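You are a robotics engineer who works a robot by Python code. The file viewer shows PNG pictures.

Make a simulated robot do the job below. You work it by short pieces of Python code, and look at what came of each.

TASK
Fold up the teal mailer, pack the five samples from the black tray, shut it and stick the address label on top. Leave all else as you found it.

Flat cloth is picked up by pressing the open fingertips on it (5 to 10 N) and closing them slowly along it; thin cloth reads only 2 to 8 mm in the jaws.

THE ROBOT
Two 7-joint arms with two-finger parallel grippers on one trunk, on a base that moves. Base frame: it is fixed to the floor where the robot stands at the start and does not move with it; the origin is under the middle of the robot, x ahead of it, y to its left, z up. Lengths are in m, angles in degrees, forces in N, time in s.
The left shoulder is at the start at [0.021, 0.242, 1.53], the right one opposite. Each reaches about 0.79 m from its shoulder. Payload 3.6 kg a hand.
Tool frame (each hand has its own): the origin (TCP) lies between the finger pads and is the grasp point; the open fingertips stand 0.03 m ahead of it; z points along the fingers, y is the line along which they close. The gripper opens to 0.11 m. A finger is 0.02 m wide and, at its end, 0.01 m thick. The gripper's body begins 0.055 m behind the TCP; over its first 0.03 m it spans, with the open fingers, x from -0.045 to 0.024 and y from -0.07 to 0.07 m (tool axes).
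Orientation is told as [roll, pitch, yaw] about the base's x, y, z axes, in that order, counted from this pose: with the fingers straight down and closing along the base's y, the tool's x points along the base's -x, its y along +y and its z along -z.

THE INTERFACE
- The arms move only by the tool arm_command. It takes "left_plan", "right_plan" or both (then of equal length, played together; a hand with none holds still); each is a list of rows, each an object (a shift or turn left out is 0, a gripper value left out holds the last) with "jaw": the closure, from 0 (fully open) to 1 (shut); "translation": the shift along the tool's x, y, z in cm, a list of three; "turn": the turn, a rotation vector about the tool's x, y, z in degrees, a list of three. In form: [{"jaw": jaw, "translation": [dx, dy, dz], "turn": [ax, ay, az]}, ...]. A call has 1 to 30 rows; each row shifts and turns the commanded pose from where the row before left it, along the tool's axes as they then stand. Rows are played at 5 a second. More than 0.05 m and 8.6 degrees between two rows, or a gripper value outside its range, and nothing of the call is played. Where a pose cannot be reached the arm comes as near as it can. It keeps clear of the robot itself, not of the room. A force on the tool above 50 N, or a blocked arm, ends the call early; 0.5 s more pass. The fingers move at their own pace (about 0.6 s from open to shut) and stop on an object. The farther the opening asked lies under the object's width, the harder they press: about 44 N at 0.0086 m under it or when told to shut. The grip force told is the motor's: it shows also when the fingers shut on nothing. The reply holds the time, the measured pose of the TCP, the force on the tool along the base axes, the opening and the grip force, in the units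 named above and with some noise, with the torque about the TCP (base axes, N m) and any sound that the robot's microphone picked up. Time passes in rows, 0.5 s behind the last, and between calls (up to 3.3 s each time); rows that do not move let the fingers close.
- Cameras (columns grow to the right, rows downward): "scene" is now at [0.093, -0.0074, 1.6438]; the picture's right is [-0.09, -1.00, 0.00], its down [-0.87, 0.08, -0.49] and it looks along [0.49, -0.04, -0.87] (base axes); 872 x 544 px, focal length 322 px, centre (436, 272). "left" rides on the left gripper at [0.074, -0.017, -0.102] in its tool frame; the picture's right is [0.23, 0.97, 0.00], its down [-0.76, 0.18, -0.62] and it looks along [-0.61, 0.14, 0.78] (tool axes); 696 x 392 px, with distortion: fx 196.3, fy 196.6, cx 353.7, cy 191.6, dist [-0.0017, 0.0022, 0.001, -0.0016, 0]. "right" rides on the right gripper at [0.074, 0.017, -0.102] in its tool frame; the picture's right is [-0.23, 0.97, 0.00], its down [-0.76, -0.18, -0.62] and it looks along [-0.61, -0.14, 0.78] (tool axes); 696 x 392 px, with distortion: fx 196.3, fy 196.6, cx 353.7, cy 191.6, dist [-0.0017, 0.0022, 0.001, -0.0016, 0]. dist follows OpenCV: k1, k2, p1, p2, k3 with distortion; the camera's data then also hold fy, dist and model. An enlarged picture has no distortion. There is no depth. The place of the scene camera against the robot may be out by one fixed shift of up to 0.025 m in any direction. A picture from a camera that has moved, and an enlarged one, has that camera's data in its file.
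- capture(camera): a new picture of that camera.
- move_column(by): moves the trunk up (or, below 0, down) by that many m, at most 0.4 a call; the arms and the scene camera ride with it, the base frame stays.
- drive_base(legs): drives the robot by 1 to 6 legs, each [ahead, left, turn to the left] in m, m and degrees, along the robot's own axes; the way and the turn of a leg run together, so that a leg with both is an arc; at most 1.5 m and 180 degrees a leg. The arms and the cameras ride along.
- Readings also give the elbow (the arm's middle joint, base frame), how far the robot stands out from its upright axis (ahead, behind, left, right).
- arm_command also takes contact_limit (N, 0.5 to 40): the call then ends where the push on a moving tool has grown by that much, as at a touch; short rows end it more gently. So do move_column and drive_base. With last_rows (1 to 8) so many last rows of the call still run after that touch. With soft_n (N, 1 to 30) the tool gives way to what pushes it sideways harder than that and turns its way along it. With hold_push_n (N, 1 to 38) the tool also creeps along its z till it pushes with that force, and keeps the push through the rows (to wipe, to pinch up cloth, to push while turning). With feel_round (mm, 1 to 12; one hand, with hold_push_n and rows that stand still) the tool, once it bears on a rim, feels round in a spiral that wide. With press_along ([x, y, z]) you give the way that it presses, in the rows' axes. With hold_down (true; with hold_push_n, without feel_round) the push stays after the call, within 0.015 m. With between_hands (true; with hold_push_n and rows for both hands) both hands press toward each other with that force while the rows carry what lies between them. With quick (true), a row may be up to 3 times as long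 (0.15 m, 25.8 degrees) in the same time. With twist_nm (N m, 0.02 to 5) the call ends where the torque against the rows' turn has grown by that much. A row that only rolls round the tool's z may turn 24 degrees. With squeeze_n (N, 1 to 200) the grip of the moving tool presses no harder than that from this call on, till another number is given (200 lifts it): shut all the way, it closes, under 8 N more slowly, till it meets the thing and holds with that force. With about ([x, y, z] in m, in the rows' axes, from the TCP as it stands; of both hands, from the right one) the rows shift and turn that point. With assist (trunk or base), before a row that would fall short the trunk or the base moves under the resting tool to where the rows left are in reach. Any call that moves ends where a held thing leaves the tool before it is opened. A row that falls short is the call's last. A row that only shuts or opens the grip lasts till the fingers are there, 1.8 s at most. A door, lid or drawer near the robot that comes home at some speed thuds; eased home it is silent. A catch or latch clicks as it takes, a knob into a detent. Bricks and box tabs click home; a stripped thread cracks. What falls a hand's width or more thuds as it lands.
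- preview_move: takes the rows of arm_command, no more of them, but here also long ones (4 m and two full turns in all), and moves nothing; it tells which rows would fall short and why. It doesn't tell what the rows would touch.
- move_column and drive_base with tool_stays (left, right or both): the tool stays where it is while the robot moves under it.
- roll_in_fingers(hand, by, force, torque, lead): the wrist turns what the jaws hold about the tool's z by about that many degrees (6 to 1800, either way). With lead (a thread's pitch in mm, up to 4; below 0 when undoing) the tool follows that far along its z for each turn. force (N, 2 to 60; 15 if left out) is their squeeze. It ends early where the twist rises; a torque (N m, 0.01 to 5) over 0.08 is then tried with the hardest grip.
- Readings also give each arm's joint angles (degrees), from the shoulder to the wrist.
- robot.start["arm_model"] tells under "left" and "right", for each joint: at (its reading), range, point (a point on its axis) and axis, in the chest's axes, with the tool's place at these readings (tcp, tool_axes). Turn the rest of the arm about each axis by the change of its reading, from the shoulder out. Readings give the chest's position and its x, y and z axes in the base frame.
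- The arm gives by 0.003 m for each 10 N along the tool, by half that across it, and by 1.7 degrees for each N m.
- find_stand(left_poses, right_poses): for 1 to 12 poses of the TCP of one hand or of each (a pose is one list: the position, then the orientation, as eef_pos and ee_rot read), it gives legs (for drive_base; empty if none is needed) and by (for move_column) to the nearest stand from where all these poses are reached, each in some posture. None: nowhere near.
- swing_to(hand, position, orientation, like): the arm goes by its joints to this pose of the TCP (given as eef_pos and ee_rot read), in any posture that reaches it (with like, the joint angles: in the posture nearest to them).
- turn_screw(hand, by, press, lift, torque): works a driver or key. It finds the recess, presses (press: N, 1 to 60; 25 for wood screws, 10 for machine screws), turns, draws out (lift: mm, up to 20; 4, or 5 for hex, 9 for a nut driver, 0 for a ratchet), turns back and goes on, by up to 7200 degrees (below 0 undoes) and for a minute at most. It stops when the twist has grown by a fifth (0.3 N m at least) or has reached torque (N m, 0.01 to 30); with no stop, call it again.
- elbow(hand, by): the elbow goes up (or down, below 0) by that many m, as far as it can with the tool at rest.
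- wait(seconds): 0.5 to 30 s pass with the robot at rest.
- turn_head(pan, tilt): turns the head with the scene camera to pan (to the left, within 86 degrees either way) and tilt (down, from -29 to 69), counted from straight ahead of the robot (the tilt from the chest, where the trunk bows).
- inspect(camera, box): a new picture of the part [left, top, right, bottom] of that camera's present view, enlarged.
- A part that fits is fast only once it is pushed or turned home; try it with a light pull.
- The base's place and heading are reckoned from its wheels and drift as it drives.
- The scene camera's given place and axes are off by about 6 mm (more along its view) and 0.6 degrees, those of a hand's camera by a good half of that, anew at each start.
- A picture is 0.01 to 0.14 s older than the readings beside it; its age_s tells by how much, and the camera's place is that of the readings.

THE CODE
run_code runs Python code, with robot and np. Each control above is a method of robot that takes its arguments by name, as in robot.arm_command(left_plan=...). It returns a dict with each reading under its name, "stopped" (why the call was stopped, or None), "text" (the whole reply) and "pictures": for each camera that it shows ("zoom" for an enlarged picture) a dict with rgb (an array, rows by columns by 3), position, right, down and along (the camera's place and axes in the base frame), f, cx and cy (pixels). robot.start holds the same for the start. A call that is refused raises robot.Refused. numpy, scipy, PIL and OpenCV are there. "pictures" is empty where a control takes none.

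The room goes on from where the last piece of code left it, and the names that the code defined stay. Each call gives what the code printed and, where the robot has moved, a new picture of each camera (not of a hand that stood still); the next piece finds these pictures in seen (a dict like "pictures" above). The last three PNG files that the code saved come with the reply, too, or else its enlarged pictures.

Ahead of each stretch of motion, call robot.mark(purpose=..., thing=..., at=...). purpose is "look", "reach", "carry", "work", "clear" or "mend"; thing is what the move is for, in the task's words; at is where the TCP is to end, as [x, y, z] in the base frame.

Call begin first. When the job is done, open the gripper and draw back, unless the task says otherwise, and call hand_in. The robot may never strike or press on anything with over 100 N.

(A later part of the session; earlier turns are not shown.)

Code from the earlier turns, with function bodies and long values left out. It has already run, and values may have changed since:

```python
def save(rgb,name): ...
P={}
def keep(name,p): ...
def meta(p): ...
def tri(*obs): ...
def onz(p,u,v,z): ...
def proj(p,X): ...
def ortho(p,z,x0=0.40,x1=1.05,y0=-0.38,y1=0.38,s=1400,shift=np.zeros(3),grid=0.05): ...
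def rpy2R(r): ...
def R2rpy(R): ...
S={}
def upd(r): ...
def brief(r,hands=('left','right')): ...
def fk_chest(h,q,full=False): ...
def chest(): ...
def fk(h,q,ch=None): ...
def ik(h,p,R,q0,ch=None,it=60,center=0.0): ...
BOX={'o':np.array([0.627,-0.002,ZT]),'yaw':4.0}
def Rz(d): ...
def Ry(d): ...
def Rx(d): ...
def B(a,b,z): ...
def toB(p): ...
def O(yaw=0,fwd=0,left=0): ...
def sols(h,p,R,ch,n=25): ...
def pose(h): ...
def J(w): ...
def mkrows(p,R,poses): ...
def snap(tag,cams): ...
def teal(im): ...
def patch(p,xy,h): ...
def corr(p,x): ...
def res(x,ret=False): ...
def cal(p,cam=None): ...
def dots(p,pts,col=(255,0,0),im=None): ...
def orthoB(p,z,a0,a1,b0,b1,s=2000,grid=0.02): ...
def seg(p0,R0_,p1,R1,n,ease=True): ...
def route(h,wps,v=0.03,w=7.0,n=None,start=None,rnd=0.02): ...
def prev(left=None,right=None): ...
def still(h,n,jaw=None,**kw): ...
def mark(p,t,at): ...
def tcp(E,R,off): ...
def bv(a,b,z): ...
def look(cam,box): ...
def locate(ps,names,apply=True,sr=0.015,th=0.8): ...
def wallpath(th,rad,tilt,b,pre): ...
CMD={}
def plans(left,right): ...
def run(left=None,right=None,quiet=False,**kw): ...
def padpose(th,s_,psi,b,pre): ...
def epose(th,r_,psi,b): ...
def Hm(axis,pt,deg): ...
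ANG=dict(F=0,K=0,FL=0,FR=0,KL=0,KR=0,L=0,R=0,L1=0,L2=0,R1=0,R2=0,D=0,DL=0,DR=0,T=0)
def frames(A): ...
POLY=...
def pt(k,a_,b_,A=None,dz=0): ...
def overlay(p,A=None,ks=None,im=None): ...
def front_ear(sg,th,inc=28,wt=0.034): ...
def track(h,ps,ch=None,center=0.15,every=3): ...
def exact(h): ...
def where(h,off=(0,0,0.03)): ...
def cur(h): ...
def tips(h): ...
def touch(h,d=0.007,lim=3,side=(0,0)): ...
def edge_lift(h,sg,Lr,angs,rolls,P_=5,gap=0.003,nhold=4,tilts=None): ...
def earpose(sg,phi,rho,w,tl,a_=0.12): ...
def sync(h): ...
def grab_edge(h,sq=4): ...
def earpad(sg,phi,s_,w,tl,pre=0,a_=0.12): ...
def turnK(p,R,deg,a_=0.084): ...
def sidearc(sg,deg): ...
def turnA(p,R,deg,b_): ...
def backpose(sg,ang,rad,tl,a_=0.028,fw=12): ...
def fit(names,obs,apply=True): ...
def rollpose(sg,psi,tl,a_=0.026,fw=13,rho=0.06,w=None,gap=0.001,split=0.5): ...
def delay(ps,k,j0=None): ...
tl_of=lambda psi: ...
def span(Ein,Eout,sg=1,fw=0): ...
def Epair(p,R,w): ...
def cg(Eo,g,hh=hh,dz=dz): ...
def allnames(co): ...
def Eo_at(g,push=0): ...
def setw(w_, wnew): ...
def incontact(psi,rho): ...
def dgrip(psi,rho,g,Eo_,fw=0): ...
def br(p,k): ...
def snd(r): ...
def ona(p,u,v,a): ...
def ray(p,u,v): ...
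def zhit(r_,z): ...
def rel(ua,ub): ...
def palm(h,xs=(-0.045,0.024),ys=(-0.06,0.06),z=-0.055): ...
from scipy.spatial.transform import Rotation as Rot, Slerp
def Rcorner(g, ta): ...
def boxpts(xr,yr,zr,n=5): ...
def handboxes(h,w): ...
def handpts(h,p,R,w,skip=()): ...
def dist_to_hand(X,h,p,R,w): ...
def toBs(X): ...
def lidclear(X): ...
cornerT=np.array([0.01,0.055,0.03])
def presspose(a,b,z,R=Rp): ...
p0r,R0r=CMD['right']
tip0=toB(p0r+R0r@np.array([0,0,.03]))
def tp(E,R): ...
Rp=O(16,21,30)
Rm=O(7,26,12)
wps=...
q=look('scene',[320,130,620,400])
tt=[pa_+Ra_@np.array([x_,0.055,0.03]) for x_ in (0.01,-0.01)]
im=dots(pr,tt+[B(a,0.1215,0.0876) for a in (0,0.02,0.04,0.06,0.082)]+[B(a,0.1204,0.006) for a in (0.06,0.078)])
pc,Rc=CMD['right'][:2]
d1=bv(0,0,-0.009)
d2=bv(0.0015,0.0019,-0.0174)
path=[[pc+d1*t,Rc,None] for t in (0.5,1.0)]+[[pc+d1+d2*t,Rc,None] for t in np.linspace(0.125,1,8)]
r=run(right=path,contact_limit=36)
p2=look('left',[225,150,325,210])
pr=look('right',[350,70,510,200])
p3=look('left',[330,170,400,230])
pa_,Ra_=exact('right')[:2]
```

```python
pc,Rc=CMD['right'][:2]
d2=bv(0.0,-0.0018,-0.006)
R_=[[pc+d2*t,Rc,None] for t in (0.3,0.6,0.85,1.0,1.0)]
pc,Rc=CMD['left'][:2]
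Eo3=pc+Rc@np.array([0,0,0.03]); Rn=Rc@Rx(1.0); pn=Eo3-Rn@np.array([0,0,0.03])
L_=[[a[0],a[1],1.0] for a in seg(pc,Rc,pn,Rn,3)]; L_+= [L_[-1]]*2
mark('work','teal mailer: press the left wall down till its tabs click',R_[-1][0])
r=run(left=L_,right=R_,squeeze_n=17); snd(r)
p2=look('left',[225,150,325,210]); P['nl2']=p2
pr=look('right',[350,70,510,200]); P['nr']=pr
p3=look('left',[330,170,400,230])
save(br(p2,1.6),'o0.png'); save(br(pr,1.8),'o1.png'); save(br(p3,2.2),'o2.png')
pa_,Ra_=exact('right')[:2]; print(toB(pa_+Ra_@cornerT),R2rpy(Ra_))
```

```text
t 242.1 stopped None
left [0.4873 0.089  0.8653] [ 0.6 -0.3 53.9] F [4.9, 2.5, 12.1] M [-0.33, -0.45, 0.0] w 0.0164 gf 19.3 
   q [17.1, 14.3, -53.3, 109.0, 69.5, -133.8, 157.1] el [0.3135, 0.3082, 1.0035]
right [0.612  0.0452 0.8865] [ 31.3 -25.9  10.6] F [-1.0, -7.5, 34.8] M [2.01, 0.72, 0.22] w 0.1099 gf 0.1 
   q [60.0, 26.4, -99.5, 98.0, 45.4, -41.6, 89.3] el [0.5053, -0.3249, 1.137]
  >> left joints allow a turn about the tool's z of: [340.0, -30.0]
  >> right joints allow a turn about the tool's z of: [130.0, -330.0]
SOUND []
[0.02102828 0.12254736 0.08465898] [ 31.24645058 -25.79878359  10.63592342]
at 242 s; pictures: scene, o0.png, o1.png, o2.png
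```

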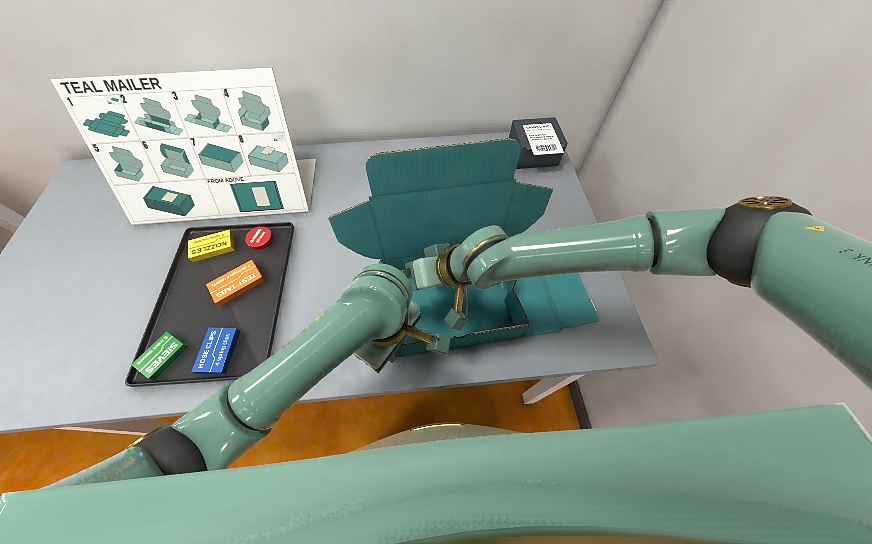

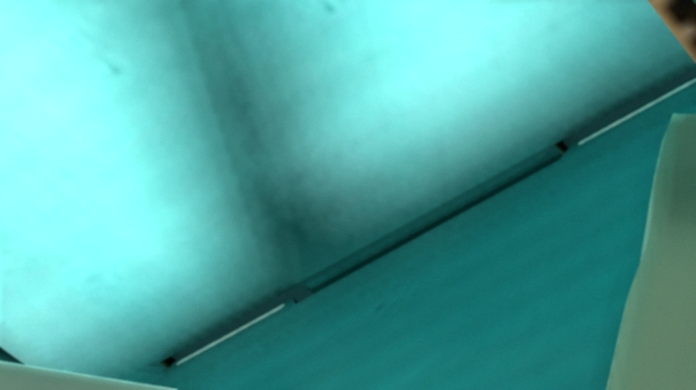

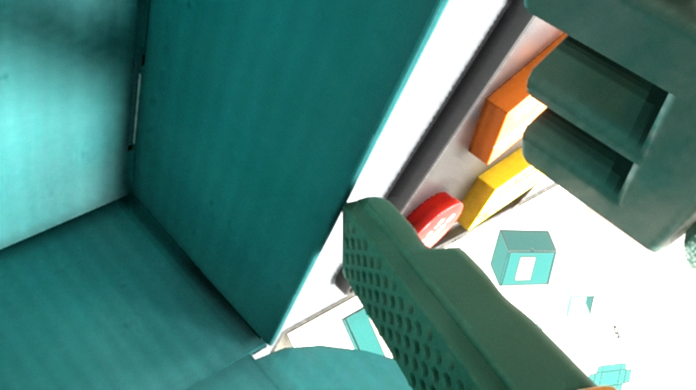

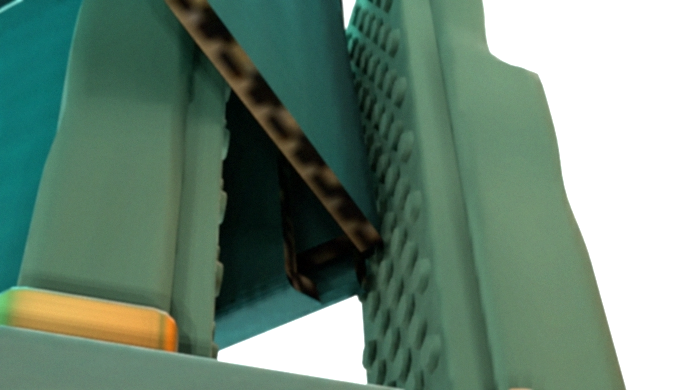

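```python
pa=look('left',[238,182,288,210]); P['ta']=pa
pb=look('right',[352,85,392,135]); P['tb']=pb
pd=look('right',[350,0,410,60]); P['tc']=pd
save(br(pa,1.8),'o0.png'); save(br(pb,3.5),'o1.png'); save(br(pd,3.5),'o2.png')
```

```text
at 242 s; pictures: o0.png, o1.png, o2.png
```

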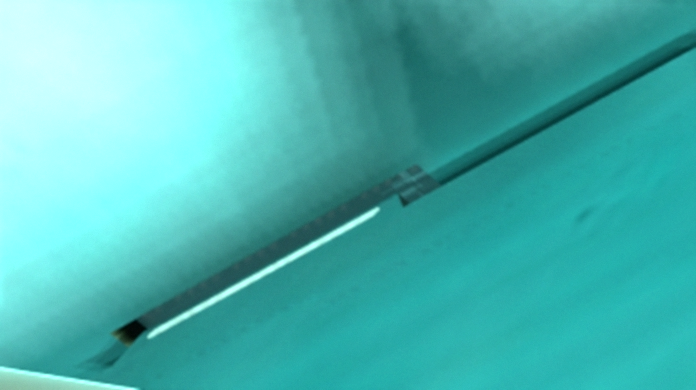

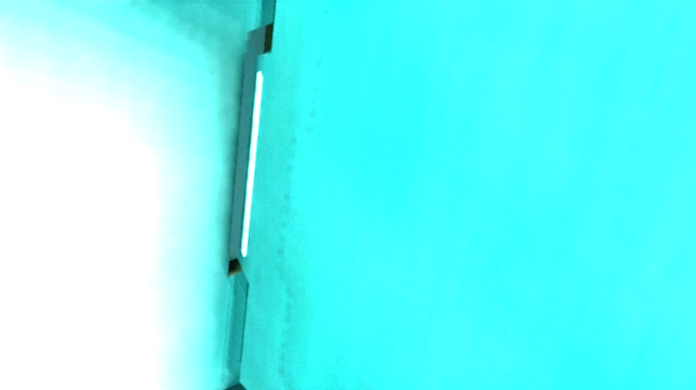

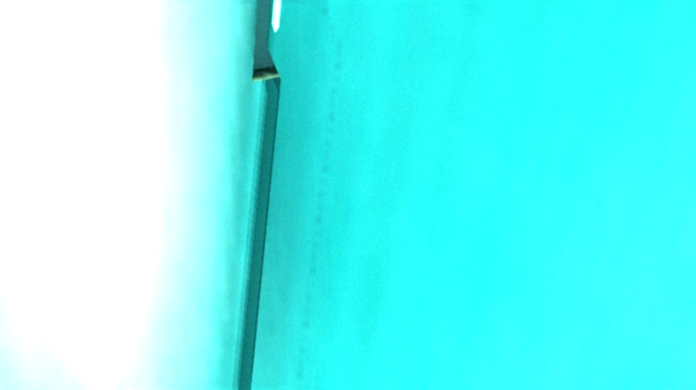

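```python
sa=(zhit(ray(pa,111,333),0.0022)+zhit(ray(pa,419,164),0.0022))/2; sb=(zhit(ray(pb,228,275),0.0022)+zhit(ray(pb,248,33),0.0022))/2
print(sa,sb,zhit(ray(pa,111,333),0.0022),zhit(ray(pb,228,275),0.0022))
print('white rear',rel((148,336),(244,257)),'white front',rel((380,209),(260,71)))
print('tab tip front',rel((398,194),(252,54)),'wall lower edge',rel((403,206),(272,53)))
print(ray(pa,380,209)[1],ray(pb,260,71)[1])
print('slot outer edge seen by right',zhit(ray(pb,273,24),0.0022)-sb,'bottom of outer face',zhit(ray(pb,265,40),0.0)-sb)
```

```text
[0.04023765 0.11947076 0.0022    ] [0.0446957  0.11984152 0.0022    ] [0.0572717  0.11936049 0.0022    ] [0.06169862 0.11974496 0.0022    ]
white rear [13.31  1.05  1.56] white front [-13.14   0.82   2.07]
tab tip front [-13.66   1.32  -0.18] wall lower edge [-16.7    0.61   4.2 ]
[ 0.64850354  0.3083876  -0.69594557] [ 0.53579484  0.51598078 -0.66834701]
slot outer edge seen by right [-0.0170442   0.00364759  0.        ] bottom of outer face [-0.01367739  0.00438065 -0.0022    ]
at 242 s; pictures: none, as the robot has not moved
```

```python
P['before']=pa
pc,Rc=CMD['right'][:2]
d2=bv(0.0,0.0,0.011)
R_=[[pc+d2*t,Rc,None] for t in (0.5,1.0,1.0,1.0,1.0,1.0)]
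pc,Rc=CMD['left'][:2]
o_=np.array([-0.003,0.008,0.03])
Eo3=pc+Rc@o_; Rn=Rz(5.0)@Rc@Rx(-1.5); pn=Eo3-Rn@(o_+[0,0.0006,0])+np.array([0.0008,0.0004,0])
L_=[[pc,Rc,1.0]]+[[a[0],a[1],1.0] for a in seg(pc,Rc,pn,Rn,4)]; L_+= [L_[-1]]
mark('work','teal mailer: press the left inner wall out against the ears',L_[-1][0])
r=run(left=L_,right=R_,squeeze_n=200); snd(r)
pa=look('left',[228,170,288,210]); P['ta']=pa
pb=look('right',[352,85,392,135]); P['tb']=pb
p3=look('left',[330,170,400,230])
save(br(pa,1.8),'o0.png'); save(br(pb,2.5),'o1.png'); save(br(p3,2.2),'o2.png')
print(np.round([toB(t) for t in tips('left')],4))
```

```text
t 243.4 stopped None
left [0.4876 0.0885 0.8653] [ 0.8  0.3 57.6] F [-3.3, 0.9, 8.4] M [-0.88, -1.05, -0.65] w 0.0163 gf 44.1 
   q [16.5, 13.7, -52.2, 108.8, 69.7, -134.2, 160.1] el [0.3114, 0.3079, 1.004]
right [0.6124 0.0462 0.8894] [ 28.8 -25.8  11.5] F [-1.5, -3.1, 17.5] M [1.03, 0.39, 0.07] w 0.1099 gf 0.1 
   q [60.7, 25.9, -99.5, 98.9, 46.4, -45.4, 90.6] el [0.5124, -0.3272, 1.1354]
  >> left joints allow a turn about the tool's z of: [340.0, -20.0]
  >> right joints allow a turn about the tool's z of: [130.0, -330.0]
SOUND []
[[-0.0706  0.1167  0.0341]
 [-0.083   0.1273  0.0343]
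 [-0.0836  0.1015  0.0342]
 [-0.096   0.1121  0.0344]]
at 243 s; pictures: scene, left, o0.png, o1.png, o2.png
```

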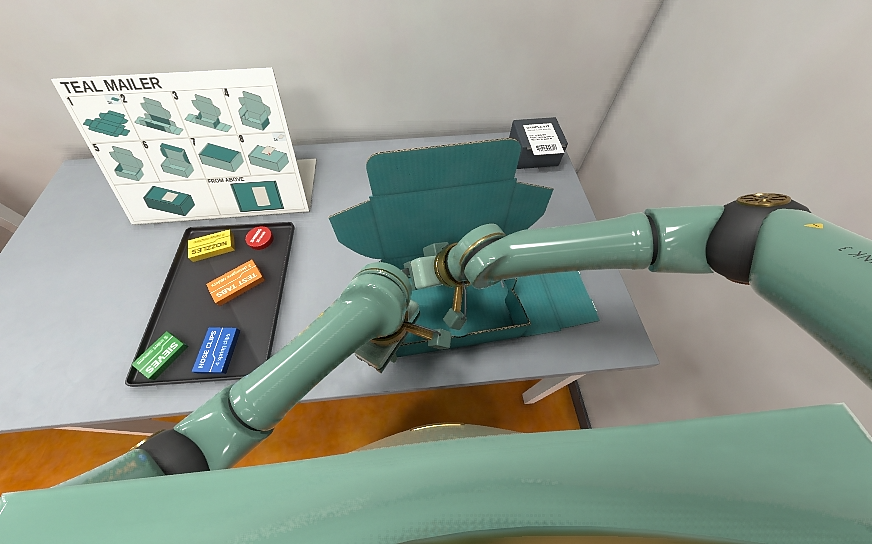

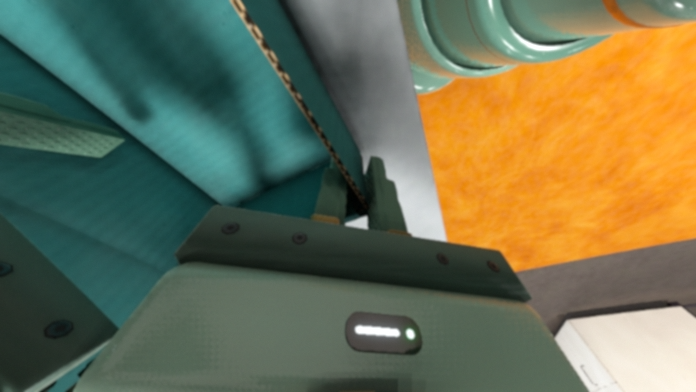

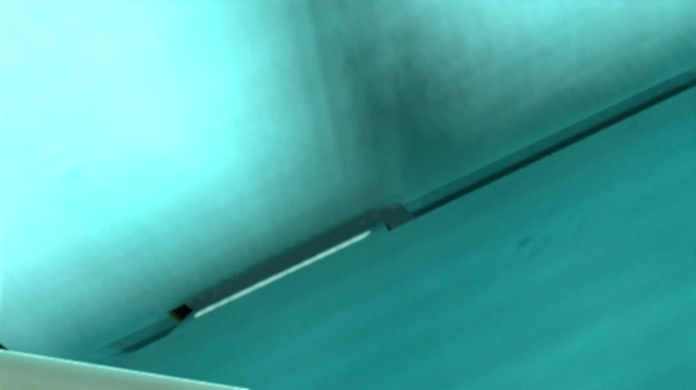

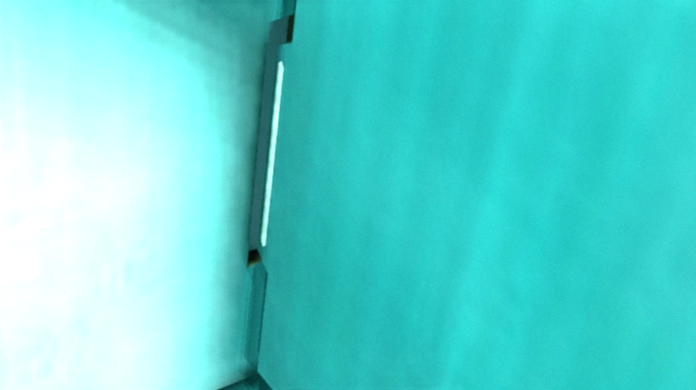

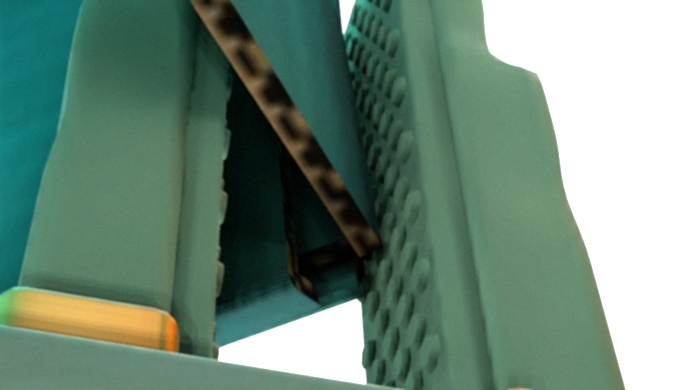

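```python
pa_,Ra_=exact('right')[:2]; C_=pa_+Ra_@cornerT; print(toB(C_))
pc,Rc=CMD['right'][:2]
# stiffness model: wanted actual pose + deflection under the wanted force
def cmd_for(pa,Ra,C,F):
    M=np.cross(C-pa,F)*0.94; zt=Ra[:,2]
    return pa-(0.00015*F+0.00015*(F@zt)*zt), Rot.from_rotvec(-np.radians(1.7)*M).as_matrix()@Ra
pchk,Rchk=cmd_for(pa_,Ra_,C_,np.array(S['right_force'])); print('model check',pchk-pc,Rot.from_matrix(Rchk@Rc.T).as_rotvec(degrees=True))
Rw=Rot.from_rotvec(bv(1,0,0)*np.radians(-1.0)).as_matrix()@Ra_; Cw=C_-[0,0,0.0005]; pw=Cw-Rw@cornerT
pn,Rn=cmd_for(pw,Rw,Cw,np.array([-1,-5,43.]))
pn=pn-(pchk-pc); Rn=Rn@Rchk.T@Rc
print(pn-pc,R2rpy(Rn),R2rpy(Rc))
R_=[[a[0],a[1],None] for a in seg(pc,Rc,pn,Rn,4)]
pc,Rc=CMD['left'][:2]
o_=np.array([-0.003,0.008,0.03])
Eo3=pc+Rc@o_; Rl=Rz(-2.5)@Rc@Rx(2.0); pl_=Eo3-Rl@(o_+[0,0.0005,0])
L_=[[a[0],a[1],1.0] for a in seg(pc,Rc,pl_,Rl,4)]+[[pl_-[0,0,0.002*i],Rl,1.0] for i in range(1,8)]
R_+=[R_[-1]]*7
print(R2rpy(Rl))
```

```text
[0.02124389 0.12187335 0.08515221]
model check [-0.00342889  0.0042892   0.00339155] [ 0.74114322 -0.14375095  0.05599886]
[ 0.00081774  0.00204198 -0.00581381] [ 22.11445103 -26.05657689  14.06504781] [ 26.04299373 -25.85860551  12.37341595]
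[1.12488607e+00 1.27222187e-14 5.67299970e+01]
at 243 s; pictures: none, as the robot has not moved
```

```python
pc,Rc=CMD['right'][:2]
pn=pc+np.array([0,0.0006,-0.0105])
R_=[[a[0],a[1],None] for a in seg(pc,Rc,pn,Rn,4)]; R_+=[R_[-1]]*7
mark('work','teal mailer: press the left wall down till its tabs click',R_[-1][0])
r=run(left=L_,right=R_,squeeze_n=13); snd(r)
pa=look('left',[228,170,288,210]); P['ta']=pa
pb=look('right',[352,85,392,135]); P['tb']=pb
p3=look('left',[330,170,400,250])
save(br(pa,1.8),'o0.png'); save(br(pb,2.5),'o1.png'); save(br(p3,2.2),'o2.png')
print(np.round([toB(t) for t in tips('left')],4))
pa_,Ra_=exact('right')[:2]; C_=pa_+Ra_@cornerT; print(toB(C_))
```

```text
t 246.1 stopped None
left [0.4881 0.0882 0.8543] [ 0.1 -0.6 56.5] F [-1.8, 2.2, 19.0] M [-0.25, -0.51, 0.06] w 0.0169 gf 13.4 
   q [16.3, 14.5, -53.6, 107.7, 65.5, -129.5, 156.3] el [0.3081, 0.3114, 1.0045]
right [0.612  0.0458 0.8883] [ 27.5 -26.1  12.1] F [1.7, -9.2, 35.3] M [2.09, 0.79, 0.12] w 0.1099 gf 0.1 
   q [60.6, 25.3, -99.4, 98.5, 46.3, -46.9, 90.9] el [0.5117, -0.3223, 1.1355]
  >> left joints allow a turn about the tool's z of: [340.0, -30.0]
  >> right joints allow a turn about the tool's z of: [130.0, -320.0]
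  >> heard: click, click
SOUND ['heard: click, click']
[[-0.0703  0.1187  0.024 ]
 [-0.0829  0.1299  0.0239]
 [-0.0836  0.1037  0.0238]
 [-0.0962  0.1149  0.0238]]
[0.02202429 0.12190762 0.0830593 ]
at 246 s; pictures: scene, left, o0.png, o1.png, o2.png
```

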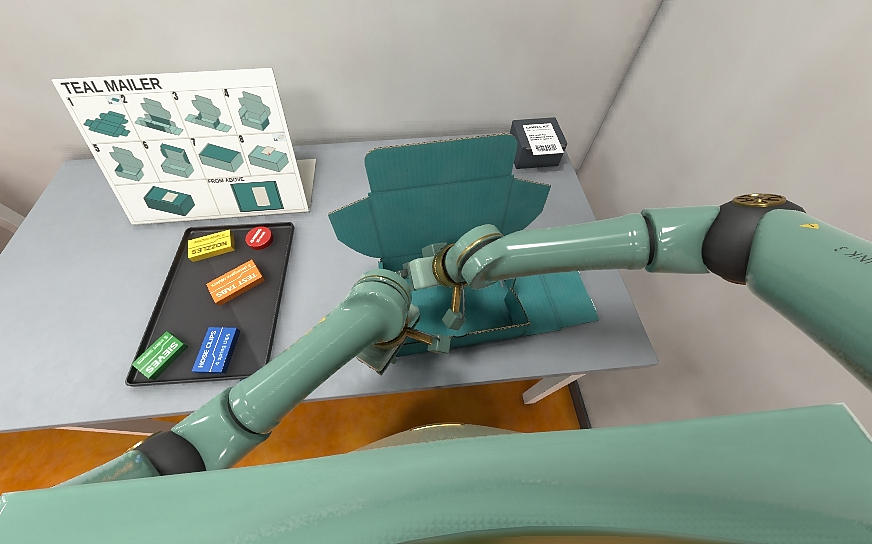

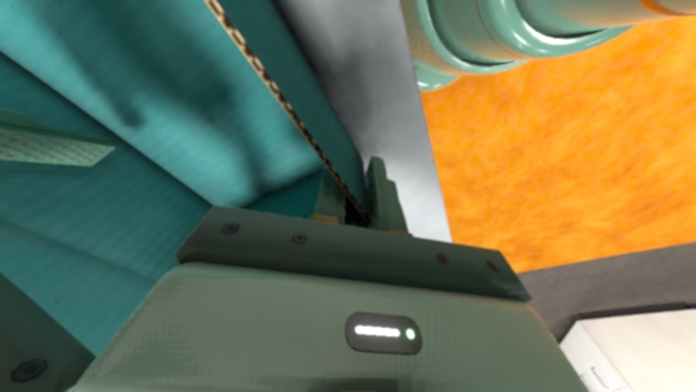

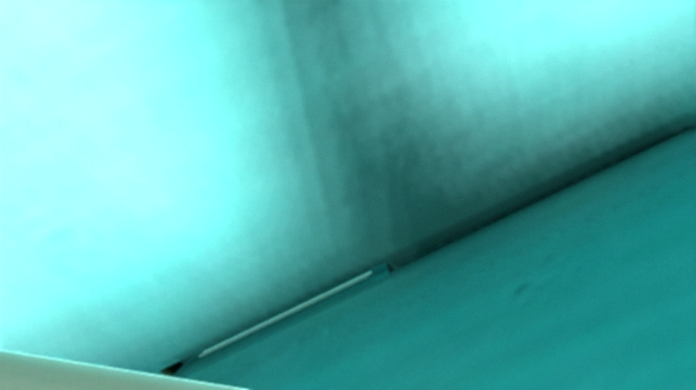

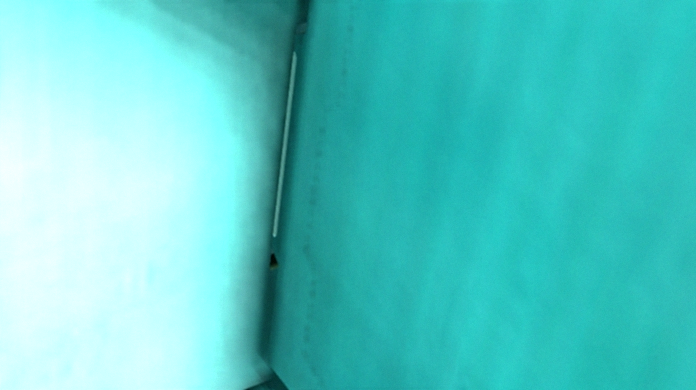

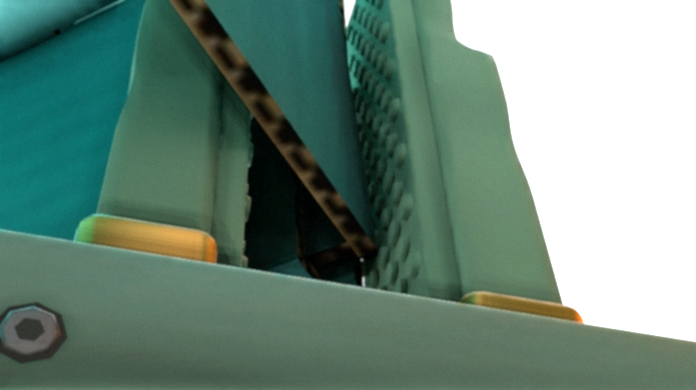

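```python
from scipy.optimize import minimize
def chain(L,t1,t2):
    # 2D: u inward from the base crease, z up; angle 0 = lying outward
    def e(a): a=np.radians(a); return np.array([-np.cos(a),np.sin(a)])
    A=np.array([0,0.0011])+0.082*e(L); Bp=A+0.0065*e(L+t1)
    return A,Bp,e(L+t1+t2)
def nrm(e_): return np.array([-e_[1],e_[0]])   # outer face normal
def simfold(pts,lows,mu=0.5,ks=(1,1,1),st=(3.,0.,0.)):
    th=np.array(st); tp_=np.zeros(3); out=[]; rho=None
    def Mo(t,tp_):
        y=11+0.786*np.abs(tp_); d=t-tp_
        return np.where(d>y,y+0.44*(d-y),d)
    def En(t,tp_):
        y=11+0.786*np.abs(tp_); d=t-tp_
        return (np.array(ks)*np.where(d>y,0.5*y*y+y*(d-y)+0.22*(d-y)**2,0.5*d*d)).sum()*np.pi/180
    N=0
    for X,lo in zip(pts,lows):
        if rho is None:
            A,Bp,e_=chain(*th); rho=(X-Bp)@e_
        for it in range(4):
            def f(t):
                A,Bp,e_=chain(*t); g=(X-Bp)@nrm(e_); r_=(X-Bp)@e_
                E=En(t,tp_)+0.5*4e6*min(g,0)**2+mu*N*np.sqrt((r_-rho)**2+1e-8)+50*max(t[0]-91,0)**2*0.02
                if lo is not None and lo[1]<0.08:
                    E+=0.5*4e6*min((lo-[0,0.0011])@nrm(chain(t[0],0,0)[2]),0)**2
                return E
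            t=minimize(f,th,method='Nelder-Mead',options=dict(xatol=1e-3,fatol=1e-7,initial_simplex=th+np.vstack([np.zeros(3),np.eye(3)*2]))).x
            A,Bp,e_=chain(*t); N=0.5*N+0.5*4e6*max(-(X-Bp)@nrm(e_),0)
        th=t; rho=(X-Bp)@e_
        y=11+0.786*np.abs(tp_); d=th-tp_; tp_=tp_+np.where(d>y,0.56*(d-y),0)
        out.append((*th,rho,N))
    return np.array(out)
NOM=np.array([(5,0,0.068),(15,4,0.064),(25,8,0.059),(35,12,0.054),(45,14,0.051),(55,17,0.050),(65,20,0.050),(75,23,0.050),(84,27,0.050),(90,32,0.051),(90,38,0.052),(90,45,0.053),(90,60,0.054),(90,75,0.055),(90,88,0.055)])
tt=np.linspace(0,len(NOM)-1,43); NM=np.array([np.interp(tt,np.arange(len(NOM)),NOM[:,i]) for i in range(3)]).T
pts=[];lows=[]
for L,s_,rho in NM:
    A,Bp,e_=chain(L,s_,s_); pts.append(Bp+rho*e_); lows.append(np.array([0,0.045]) if (L>=89.9 and s_>=32) else None)
for mu,ks in [(0.5,(1,1,1)),(0.3,(1,1,1)),(0.5,(1,0.6,0.6)),(0.5,(1,1.4,1.4))]:
    o=simfold(pts,lows,mu,ks); print(mu,ks); print(np.round(o[::3]*[1,1,1,1000,0.007],0).astype(int).tolist()); print('max rho',o[8:,3].max())
```

```text
0.5 (1, 1, 1)
[[4, 2, 2, 68, 0], [13, 6, 5, 64, 1], [25, 8, 8, 59, 1], [36, 11, 10, 53, 1], [44, 16, 13, 51, 2], [53, 20, 17, 51, 2], [64, 23, 19, 51, 2], [74, 27, 22, 51, 2], [83, 31, 26, 52, 2], [90, 34, 30, 51, 3], [90, 41, 34, 51, 3], [90, 48, 41, 52, 3], [90, 64, 56, 54, 4], [90, 79, 71, 55, 5], [90, 89, 87, 55, 6]]
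max rho 0.05519515979655264
0.3 (1, 1, 1)
[[4, 2, 2, 68, 0], [14, 6, 5, 64, 1], [25, 8, 7, 59, 1], [37, 10, 9, 53, 1], [46, 14, 11, 50, 2], [55, 19, 15, 50, 2], [65, 22, 18, 50, 2], [75, 26, 21, 50, 2], [80, 33, 28, 55, 2], [90, 34, 30, 51, 2], [90, 41, 35, 52, 3], [90, 48, 42, 53, 3], [90, 63, 56, 54, 4], [90, 78, 72, 55, 5], [90, 88, 87, 55, 6]]
max rho 0.06509780382463029
0.5 (1, 0.6, 0.6)
[[3, 2, 2, 68, 0], [11, 9, 8, 65, 1], [18, 17, 14, 63, 1], [25, 25, 22, 63, 1], [33, 29, 25, 63, 1], [42, 32, 27, 63, 1], [43, 41, 36, 77, 1], [41, 49, 45, 96, 1], [39, 55, 52, 113, 1], [90, 33, 31, 51, 1], [90, 40, 36, 52, 1], [90, 47, 43, 53, 1], [90, 64, 56, 54, 2], [90, 79, 71, 55, 3], [90, 89, 87, 55, 3]]
max rho 0.12123727235677453
0.5 (1, 1.4, 1.4)
[[4, 1, 1, 68, 0], [15, 4, 4, 64, 1], [27, 6, 5, 58, 1], [39, 8, 7, 52, 1], [49, 9, 8, 49, 2], [61, 11, 9, 46, 2], [71, 14, 11, 45, 2], [80, 19, 15, 45, 3], [89, 24, 20, 45, 3], [91, 34, 28, 49, 4], [91, 40, 34, 50, 4], [91, 48, 40, 51, 5], [90, 64, 56, 54, 6], [90, 79, 71, 55, 7], [89, 89, 87, 55, 8]]
max rho 0.055009003502012314
at 246 s; pictures: none, as the robot has not moved
```

```python
NOM=np.array([(5,0,0.068),(14,4,0.066),(23,8,0.063),(32,11,0.058),(42,12,0.048),(52,12,0.037),(62,13,0.029),(72,16,0.027),(82,20,0.027),(89,25,0.028),(90,31,0.030),(90,38,0.036),(90,46,0.043),(90,60,0.050),(90,75,0.054),(90,88,0.055)])
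tt=np.linspace(0,len(NOM)-1,46); NM=np.array([np.interp(tt,np.arange(len(NOM)),NOM[:,i]) for i in range(3)]).T
pts=[];lows=[]
for L,s_,rho in NM:
    A,Bp,e_=chain(L,s_,s_); pts.append(Bp+rho*e_); lows.append(np.array([0,0.06]) if (L>=89.9 and s_>=33) else None)
for mu,ks in [(0.5,(1,1,1)),(0.3,(1,0.6,0.6)),(0.5,(1,0.6,0.6)),(0.7,(1,0.6,0.6)),(0.5,(1,0.45,0.45)),(0.5,(1,1.4,1.4))]:
    o=simfold(pts,lows,mu,ks); print(mu,ks); print(np.round(o[::3]*[1,1,1,1000,0.007],0).astype(int).tolist()); print('max rho',o[9:,3].max())
print(np.round(np.array(pts[::3])*1000).tolist())
```

```text
0.5 (1, 1, 1)
[[4, 2, 2, 68, 0], [13, 6, 5, 66, 1], [23, 8, 8, 63, 1], [33, 10, 9, 57, 1], [42, 13, 10, 48, 2], [52, 14, 11, 37, 2], [62, 15, 11, 29, 3], [70, 21, 16, 28, 3], [81, 25, 18, 28, 4], [89, 28, 21, 28, 4], [91, 34, 24, 28, 4], [91, 41, 32, 34, 4], [91, 50, 40, 41, 4], [90, 64, 55, 50, 4], [90, 79, 71, 54, 5], [90, 91, 84, 55, 6]]
max rho 0.05749998092161944
0.3 (1, 0.6, 0.6)
[[3, 2, 2, 68, 0], [10, 9, 8, 67, 0], [18, 14, 12, 65, 1], [23, 22, 19, 65, 1], [25, 31, 28, 64, 1], [27, 39, 35, 64, 1], [32, 45, 40, 64, 2], [34, 50, 46, 77, 1], [32, 56, 53, 96, 1], [31, 60, 57, 109, 1], [30, 62, 59, 114, 1], [90, 40, 36, 36, 1], [90, 48, 44, 43, 2], [90, 62, 57, 50, 3], [90, 78, 72, 54, 3], [90, 90, 86, 55, 3]]
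max rho 0.11397365823705649
0.5 (1, 0.6, 0.6)
[[3, 2, 2, 68, 0], [10, 9, 8, 67, 0], [17, 15, 13, 66, 1], [22, 23, 20, 66, 1], [24, 32, 29, 66, 1], [26, 40, 36, 65, 1], [32, 45, 40, 66, 2], [41, 47, 42, 66, 2], [40, 54, 49, 84, 1], [38, 58, 54, 99, 1], [37, 61, 56, 105, 1], [90, 40, 36, 36, 1], [90, 49, 43, 43, 2], [90, 64, 56, 50, 3], [90, 79, 71, 54, 3], [90, 91, 85, 55, 3]]
max rho 0.104570098500298
0.7 (1, 0.6, 0.6)
[[3, 2, 2, 68, 0], [10, 9, 8, 67, 0], [17, 16, 14, 66, 1], [21, 23, 21, 66, 1], [24, 33, 29, 66, 1], [26, 40, 36, 66, 1], [31, 45, 41, 66, 2], [41, 48, 42, 66, 2], [51, 49, 43, 68, 2], [48, 55, 50, 86, 1], [46, 58, 53, 92, 1], [90, 41, 35, 36, 1], [90, 49, 43, 43, 2], [90, 65, 55, 50, 3], [90, 80, 70, 54, 3], [90, 92, 83, 55, 3]]
max rho 0.09221287257408901
0.5 (1, 0.45, 0.45)
[[3, 3, 2, 68, 0], [9, 10, 9, 68, 0], [15, 18, 15, 68, 1], [20, 25, 22, 68, 1], [22, 34, 30, 68, 1], [24, 41, 37, 68, 1], [29, 47, 42, 70, 1], [27, 54, 49, 87, 1], [25, 59, 55, 105, 1], [24, 63, 59, 118, 1], [24, 65, 61, 122, 1], [90, 40, 36, 36, 1], [90, 48, 44, 43, 1], [90, 63, 57, 50, 2], [90, 79, 71, 54, 2], [90, 91, 85, 55, 2]]
max rho 0.12204329229350215
0.5 (1, 1.4, 1.4)
[[4, 1, 1, 68, 0], [14, 4, 4, 66, 1], [25, 6, 5, 62, 1], [35, 7, 7, 57, 1], [45, 8, 7, 46, 2], [55, 8, 7, 36, 2], [65, 8, 7, 27, 2], [76, 9, 7, 25, 3], [88, 10, 8, 23, 3], [91, 25, 16, 25, 5], [91, 34, 24, 28, 6], [91, 41, 31, 34, 6], [91, 50, 40, 41, 6], [90, 64, 55, 50, 6], [90, 79, 71, 54, 7], [90, 91, 84, 55, 8]]
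max rho 0.05650149337249374
[[-156.0, 15.0], [-147.0, 48.0], [-130.0, 76.0], [-108.0, 96.0], [-84.0, 105.0], [-62.0, 107.0], [-41.0, 109.0], [-19.0, 112.0], [4.0, 112.0], [22.0, 107.0], [30.0, 103.0], [39.0, 97.0], [48.0, 86.0], [49.0, 61.0], [33.0, 38.0], [10.0, 28.0]]
at 246 s; pictures: none, as the robot has not moved
```

```python
# finger back profile from the right camera
pr=look('right',[370,90,530,220]); save(br(pr,1.5),'o0.png')
pa_,Ra_=exact('right')[:2]
def ontool(p,u,v,x_):
    X=np.array(p['position']); d=np.array(p['along'])+(u-p['cx'])/p['f']*np.array(p['right'])+(v-p['cy'])/p['f']*np.array(p['down'])
    x0=Ra_.T@(X-pa_); d=Ra_.T@d; return x0+d*(x_-x0[0])/d[0]
def Rside(tl,fw=22):
    return Rot.from_rotvec(bv(1,0,0)*np.radians(tl)).as_matrix()@O(0,fw,0)
print(np.round(Rside(52)[:,2],2),np.round(O(0,0,52)[:,2],2))
OLD=dict(o=BOX['o'].copy(),yaw=BOX['yaw'])
pL,RL=exact('left')[:2]
Gp=B(-0.0855,0.129,0.0)
def boxT(t,beta,dy=0.07,dyaw=-4.0):
    ax=Rz(dyaw*t)@bv(1,0,0)
    Q=Rot.from_rotvec(-ax*np.radians(beta)).as_matrix()@Rz(dyaw*t)
    return Q,Gp+np.array([0,dy*t,0])-Q@Gp
Q,tq=boxT(1,0); NEW=dict(o=Q@BOX['o']+tq,yaw=BOX['yaw']-4.0); print(NEW)
Q9,t9=boxT(1,9); print(Q9@B(0,-0.2955,0)+t9)
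```

```text
[ 0.27  0.78 -0.57] [-0.11  0.78 -0.62]
{'o': array([0.57824023, 0.04677847, 0.8003    ]), 'yaw': np.float64(4.137588302817074)}
[ 0.599184   -0.24273868  0.86670643]
at 246 s; pictures: o0.png
```

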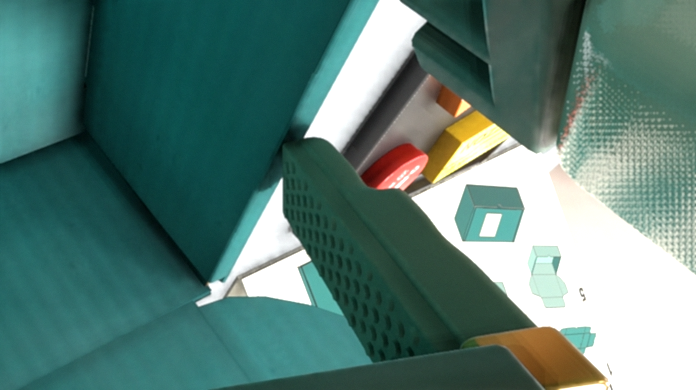

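```python
for u,v in [(283,147),(303,138),(325,143),(368,188),(405,192),(430,222),(455,258),(530,328),(553,328),(607,385)]:
    print(np.round((ontool(pr,u,v,0.01)-[0,0.055,0])*1000,1),end=' ')
print()
pcL,RcL=CMD['left'][:2]
# left: firm grip, light load
pl0=pcL+np.array([0,0,0.0042]); Rl0=RcL
def leftpose(t,beta,dz=0):
    Q,tq=boxT(t,beta); return [Q@pl0+tq+[0,0,dz],Q@Rl0,1.0]
n=22
Lp=[[pcL+[0,0,0.001],RcL,1.0],[pcL+[0,0,0.003],RcL,1.0]]+[leftpose(0,0)]*4
for i in range(1,n-5):
    s_=i/(n-6); s_=s_*s_*(3-2*s_); Lp.append(leftpose(s_,9*s_))
pcR,RcR=CMD['right'][:2]
# right waypoints
Rup=Rp; pup=presspose(0.022,0.112,0.104,Rp)+ (pcR*0)  
BOX.update(NEW)
R1=Rside(14,20); R2=Rside(25,22); R3=Rside(52,22)
lead=np.array([0.01,0.008,0.029])
w1=(B(0.012,-0.12,0.185)-R1@np.array([0,0,0.03]),R1,1.0)
w2=(B(0.008,-0.318,0.125)-R2@lead,R2,1.0)
w3=(B(0.008,-0.285,0.032)-R3@lead,R3,1.0)
BOX.update(OLD)
wps=[(pup,Rup,0.0),(presspose(0.018,0.05,0.135,Rp),Rp,J(0.05)),w1,w2,w3]
Rpath=[[pcR+(pup-pcR)*0.35,RcR,0.0]]+route('right',wps,v=0.035,w=7,rnd=0.03,start=(pcR+(pup-pcR)*0.35,RcR))
print(len(Rpath),len(Lp))
```

```text
[10.   0.2 30.6] [10.   5.5 33. ] [10.   9.  28.2] [10.   9.6  5.6] [10.  14.9  1.6] [10.  14.3 -9.6] [ 10.   13.1 -20.8] [ 10.   14.1 -38.8] [ 10.   16.7 -39.5] [ 10.   16.3 -50.3] 
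21 22
at 246 s; pictures: none, as the robot has not moved
```

```python
ANG.update(L=90,L1=90,L2=90,K=84,F=87.5,KR=85,FR=98)
CMD['right']=(CMD['right'][0]+np.array([-0.00285,0.0023,0.0004]),CMD['right'][1])
pcR,RcR=CMD['right'][:2]
Rpath=[[pcR+(pup-pcR)*0.35,RcR,0.0]]+route('right',wps,v=0.035,w=7,rnd=0.03,start=(pcR+(pup-pcR)*0.35,RcR))
from matplotlib.path import Path as MPath
```

```text
Traceback (most recent call last):
  File "code132", line 6, in <module>
    from matplotlib.path import Path as MPath
ModuleNotFoundError: No module named 'matplotlib'
at 246 s; pictures: none, as the robot has not moved
```

```python
import cv2
def panelpts(k,step=0.008):
    pl=np.array(POLY[k]); out=[]
    for i in range(len(pl)):
        a,b=pl[i],pl[(i+1)%len(pl)]; m=max(1,int(np.linalg.norm(b-a)/step)); out+=[a+(b-a)*j/m for j in range(m)]
    c=(pl*1000).astype(np.float32)
    for x_ in np.arange(pl[:,0].min(),pl[:,0].max(),0.012):
        for y_ in np.arange(pl[:,1].min(),pl[:,1].max(),0.012):
            if cv2.pointPolygonTest(c,(float(x_*1000),float(y_*1000)),False)>0: out.append((x_,y_))
    return np.array(out)
PP={k:panelpts(k) for k in POLY}
def cloud(ks=None,A=None):
    out={}
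    for k in (ks or POLY):
        o=pt(k,0,0,A); ea=pt(k,1,0,A)-o; eb=pt(k,0,1,A)-o
        out[k]=o+PP[k][:,:1]*ea+PP[k][:,1:]*eb
    return out
def boxclear(h,p,R,w,C):
    return min((round(float(dist_to_hand(X,h,p,R,w)[0]),3),k,dist_to_hand(X,h,p,R,w)[1]) for k,X in C.items())
C0=cloud()
m=max(len(Lp),len(Rpath)); Lp+=[Lp[-1]]*(m-len(Lp)); Rpath+=[Rpath[-1]]*(m-len(Rpath))
for i in range(m):
    s_=np.clip((i-5)/(n-6),0,1); s_=s_*s_*(3-2*s_); Q,tq=boxT(s_,9*s_)
    C={k:X@Q.T+tq for k,X in C0.items()}
    a=Rpath[i]; w_=0.11*(1-Rpath[max(i-2,0)][2]); X=np.vstack(list(handpts('right',a[0],a[1],w_).values()))
    print(i,np.round(a[0],3),round(w_,3),boxclear('right',a[0],a[1],w_,C),round(dist_to_hand(X,'left',Lp[i][0],Lp[i][1],0.016)[0],3),round(X[:,2].min()-0.8003,3),round(X[:,1].min(),3))
prev(Lp,Rpath)
track('right',Rpath,every=4); track('left',Lp,every=7)
```

```text
0 [0.613 0.045 0.886] 0.11 (0.711, 'T', 'cam') 0.002 0.032 -0.149
1 [0.614 0.039 0.902] 0.11 (0.725, 'T', 'cam') 0.007 0.046 -0.164
2 [0.615 0.024 0.916] 0.11 (0.736, 'T', 'cam') 0.017 0.059 -0.183
3 [0.616 0.005 0.928] 0.11 (0.748, 'T', 'cam') 0.029 0.071 -0.202
4 [ 0.616 -0.017  0.941] 0.05 (0.759, 'T', 'cam') 0.046 0.096 -0.224
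5 [ 0.612 -0.035  0.957] 0.05 (0.774, 'T', 'cam') 0.058 0.113 -0.226
6 [ 0.604 -0.051  0.977] 0.05 (0.788, 'T', 'f2') 0.069 0.134 -0.218
7 [ 0.596 -0.068  0.997] 0.0 (0.801, 'T', 'f2') 0.077 0.162 -0.208
8 [ 0.592 -0.091  1.006] 0.0 (0.804, 'T', 'f2') 0.097 0.171 -0.215
9 [ 0.593 -0.121  1.   ] 0.0 (0.8, 'T', 'f2') 0.134 0.165 -0.253
10 [ 0.596 -0.153  0.991] 0.0 (0.795, 'T', 'f2') 0.162 0.156 -0.294
11 [ 0.599 -0.184  0.981] 0.0 (0.791, 'T', 'f2') 0.194 0.146 -0.334
12 [ 0.602 -0.216  0.972] 0.0 (0.789, 'T', 'f2') 0.231 0.136 -0.373
13 [ 0.605 -0.247  0.963] 0.0 (0.788, 'T', 'f2') 0.269 0.127 -0.412
14 [ 0.607 -0.274  0.952] 0.0 (0.787, 'T', 'f2') 0.305 0.117 -0.446
15 [ 0.609 -0.285  0.936] 0.0 (0.777, 'T', 'f2') 0.327 0.1 -0.475
16 [ 0.608 -0.282  0.915] 0.0 (0.759, 'T', 'cam') 0.337 0.08 -0.497
17 [ 0.608 -0.277  0.894] 0.0 (0.738, 'T', 'cam') 0.345 0.06 -0.513
18 [ 0.608 -0.273  0.876] 0.0 (0.72, 'T', 'cam') 0.353 0.042 -0.526
19 [ 0.608 -0.269  0.859] 0.0 (0.703, 'T', 'cam') 0.361 0.026 -0.536
20 [ 0.607 -0.266  0.845] 0.0 (0.689, 'T', 'cam') 0.367 0.013 -0.543
21 [ 0.607 -0.266  0.845] 0.0 (0.689, 'T', 'cam') 0.368 0.013 -0.543
preview: every row is in reach
0 [ 52.  24. -88.  98.  50. -60.  84.] 0.0001 [ 0.49 -0.32  1.11]
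4 [ 40.  35. -65. 112.  61. -70.  71.] 0.0 [ 0.44 -0.38  1.09]
8 [  46.   43.  -63.  129.   74. -101.  107.] 0.0001 [ 0.45 -0.41  1.13]
12 [ 30.  67. -52. 125.  72. -64.  75.] 0.0 [ 0.36 -0.5   1.18]
16 [ 18.  72. -48. 107.  98. -36.  29.] 0.0 [ 0.32 -0.52  1.19]
20 [ -0.  45. -17.  84. 121. -59.   1.] 0.0001 [ 0.29 -0.44  1.07]
21 [ -1.  42. -12.  84. 118. -63.   4.] 0.0001 [ 0.28 -0.43  1.06]
0 [  13.   11.  -49.  106.   63. -131.  153.] 0.0002 [0.3 0.3 1. ]
7 [  -4.  -13.  -23.  107.   34. -132.  120.] 0.0001 [0.22 0.17 1.  ]
14 [  -5.   -5.  -19.  112.   46. -133.  116.] 0.0001 [0.21 0.21 0.99]
21 [   6.   23.  -35.  114.   68. -119.  131.] 0.0001 [0.25 0.36 1.01]
at 246 s; pictures: scene
```

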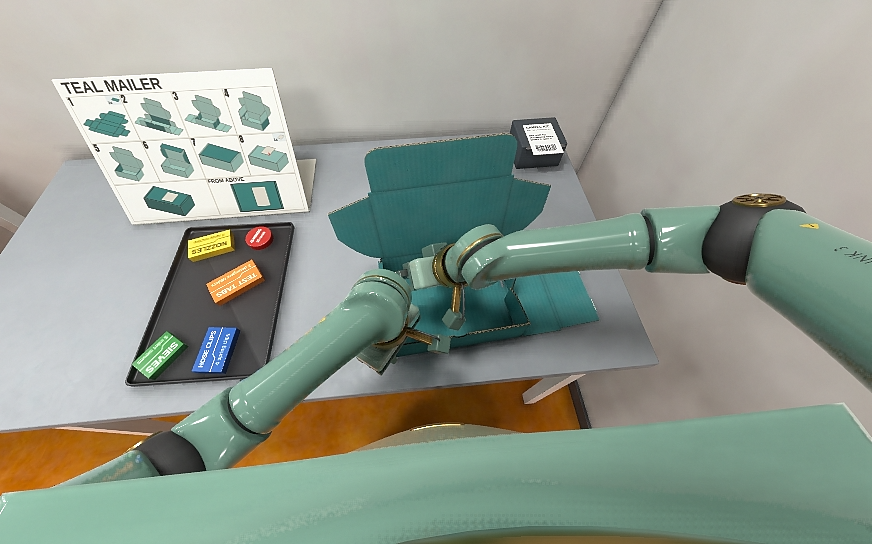

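```python
def Bs(Y):
    c,s_=np.cos(np.radians(BOX['yaw'])),np.sin(np.radians(BOX['yaw']))
    return BOX['o']+np.stack([c*Y[:,0]-s_*Y[:,1],s_*Y[:,0]+c*Y[:,1],Y[:,2]],1)
def cloud(ks=None,A=None):
    out={}
    for k in (ks or POLY):
        o=pt(k,0,0,A); ea=pt(k,1,0,A)-o; eb=pt(k,0,1,A)-o
        out[k]=Bs(o+PP[k][:,:1]*ea+PP[k][:,1:]*eb)
    return out
print(pt('base',0,0))
C0=cloud()
for i in range(m):
    s_=np.clip((i-5)/(n-6),0,1); s_=s_*s_*(3-2*s_); Q,tq=boxT(s_,9*s_)
    C={k:X@Q.T+tq for k,X in C0.items()}
    a=Rpath[i]; w_=0.11*(1-Rpath[max(i-2,0)][2])
    print(i,boxclear('right',a[0],a[1],w_,C),end=' ')
q=look('scene',[540,360,640,440]); save(q['rgb'],'o0.png'); P['wall']=q
```

```text
[0.     0.     0.0011]
0 (0.0, 'L', 'f1') 1 (0.014, 'L1', 'f1') 2 (0.021, 'K', 'f2') 3 (0.022, 'K', 'f2') 4 (0.036, 'D', 'f2') 5 (0.046, 'D', 'f2') 6 (0.062, 'D', 'f2') 7 (0.076, 'T', 'el') 8 (0.083, 'T', 'el') 9 (0.084, 'FR', 'f2') 10 (0.08, 'KR', 'f2') 11 (0.081, 'KR', 'f1') 12 (0.09, 'DR', 'f1') 13 (0.095, 'R2', 'f2') 14 (0.076, 'R2', 'f2') 15 (0.057, 'R2', 'f2') 16 (0.033, 'R2', 'f2') 17 (0.012, 'R2', 'f2') 18 (0.0, 'R2', 'f1') 19 (0.004, 'R2', 'f1') 20 (0.016, 'R2', 'f1') 21 (0.017, 'R2', 'f1')
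at 246 s; pictures: o0.png
```

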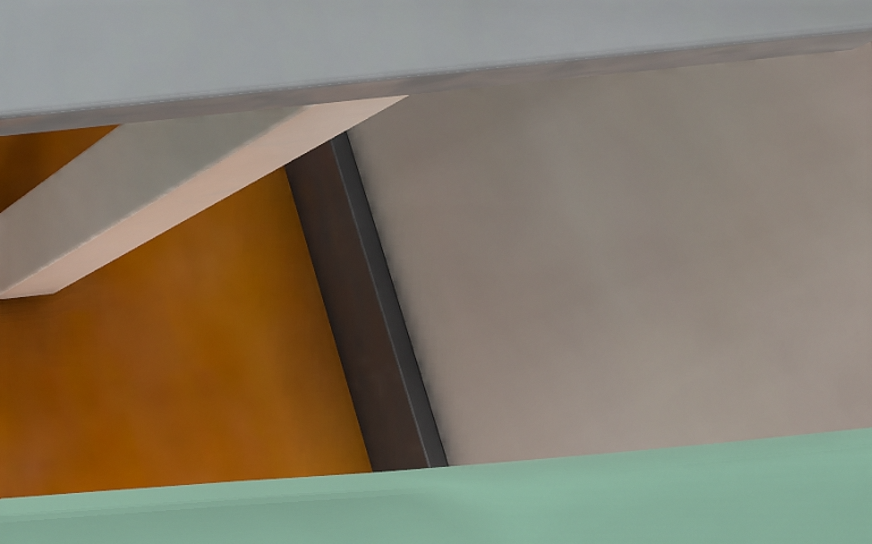

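```python
print(onz(q,287,168,0),onz(q,373,470,0))
BOX.update(NEW)
R2=Rside(18,22); R25=Rside(33,22)
w2=(B(0.008,-0.318,0.125)-R2@lead,R2,1.0)
w25=(B(0.008,-0.322,0.052)-R25@lead,R25,1.0)
w3=(B(0.008,-0.280,0.030)-R3@lead,R3,1.0)
BOX.update(OLD)
wps=[(pup,Rup,0.0),(presspose(0.018,0.05,0.135,Rp),Rp,J(0.05)),w1,w2,w25,w3]
Rpath=[[pcR+(pup-pcR)*0.35,RcR,0.0]]+route('right',wps,v=0.035,w=7,rnd=0.02,start=(pcR+(pup-pcR)*0.35,RcR))
m=max(len(Lp),len(Rpath)); Lp+=[Lp[-1]]*(m-len(Lp)); Rpath+=[Rpath[-1]]*(m-len(Rpath))
for i in range(12,m):
    s_=np.clip((i-5)/(n-6),0,1); s_=s_*s_*(3-2*s_); Q,tq=boxT(s_,9*s_)
    C={k:X@Q.T+tq for k,X in C0.items()}
    a=Rpath[i]; X=np.vstack(list(handpts('right',a[0],a[1],0).values()))
    print(i,boxclear('right',a[0],a[1],0,C),round(X[:,1].min(),3),round(X[:,2].min()-.8003,3))
```

```text
[-0.1876 -0.1855  0.    ] [-0.2613 -0.1797  0.    ]
12 (0.091, 'DR', 'f1') -0.353 0.137
13 (0.095, 'R2', 'f2') -0.388 0.128
14 (0.077, 'R2', 'f2') -0.42 0.116
15 (0.052, 'R2', 'f2') -0.455 0.091
16 (0.025, 'R2', 'f1') -0.485 0.062
17 (0.009, 'R2', 'f1') -0.508 0.039
18 (0.011, 'R2', 'f1') -0.521 0.029
19 (0.013, 'R2', 'f1') -0.529 0.022
20 (0.014, 'R2', 'f1') -0.534 0.016
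21 (0.015, 'R2', 'f1') -0.538 0.011
at 246 s; pictures: none, as the robot has not moved
```

```python
def wray(p,u,v):
    d=np.array(p['along'])+(u-p['cx'])/p['f']*np.array(p['right'])+(v-p['cy'])/p['f']*np.array(p['down']); return np.array(p['position'],float),d
def wz(p,u,v,z):
    X,d=wray(p,u,v); return X+d*(z-X[2])/d[2]
print({k:q[k] for k in ('position','along','right','down','f','cx','cy')})
print(wz(q,287,168,0),wz(q,373,470,0),onz(q,287,168,0.0))
```

```text
{'position': array([0.31770379, 0.01967156, 1.41691829]), 'along': array([ 0.49966776, -0.01402743, -0.86612368]), 'right': array([-2.83356659e-02, -9.99594759e-01, -1.68593356e-04]), 'down': array([-0.86574726,  0.02465238, -0.49985101]), 'f': 2187.6, 'cx': -611.2, 'cy': -598.4}
[ 0.56906611 -0.54612609  0.        ] [ 0.39950144 -0.55676383  0.        ] [-0.1876 -0.1855  0.    ]
at 246 s; pictures: none, as the robot has not moved
```

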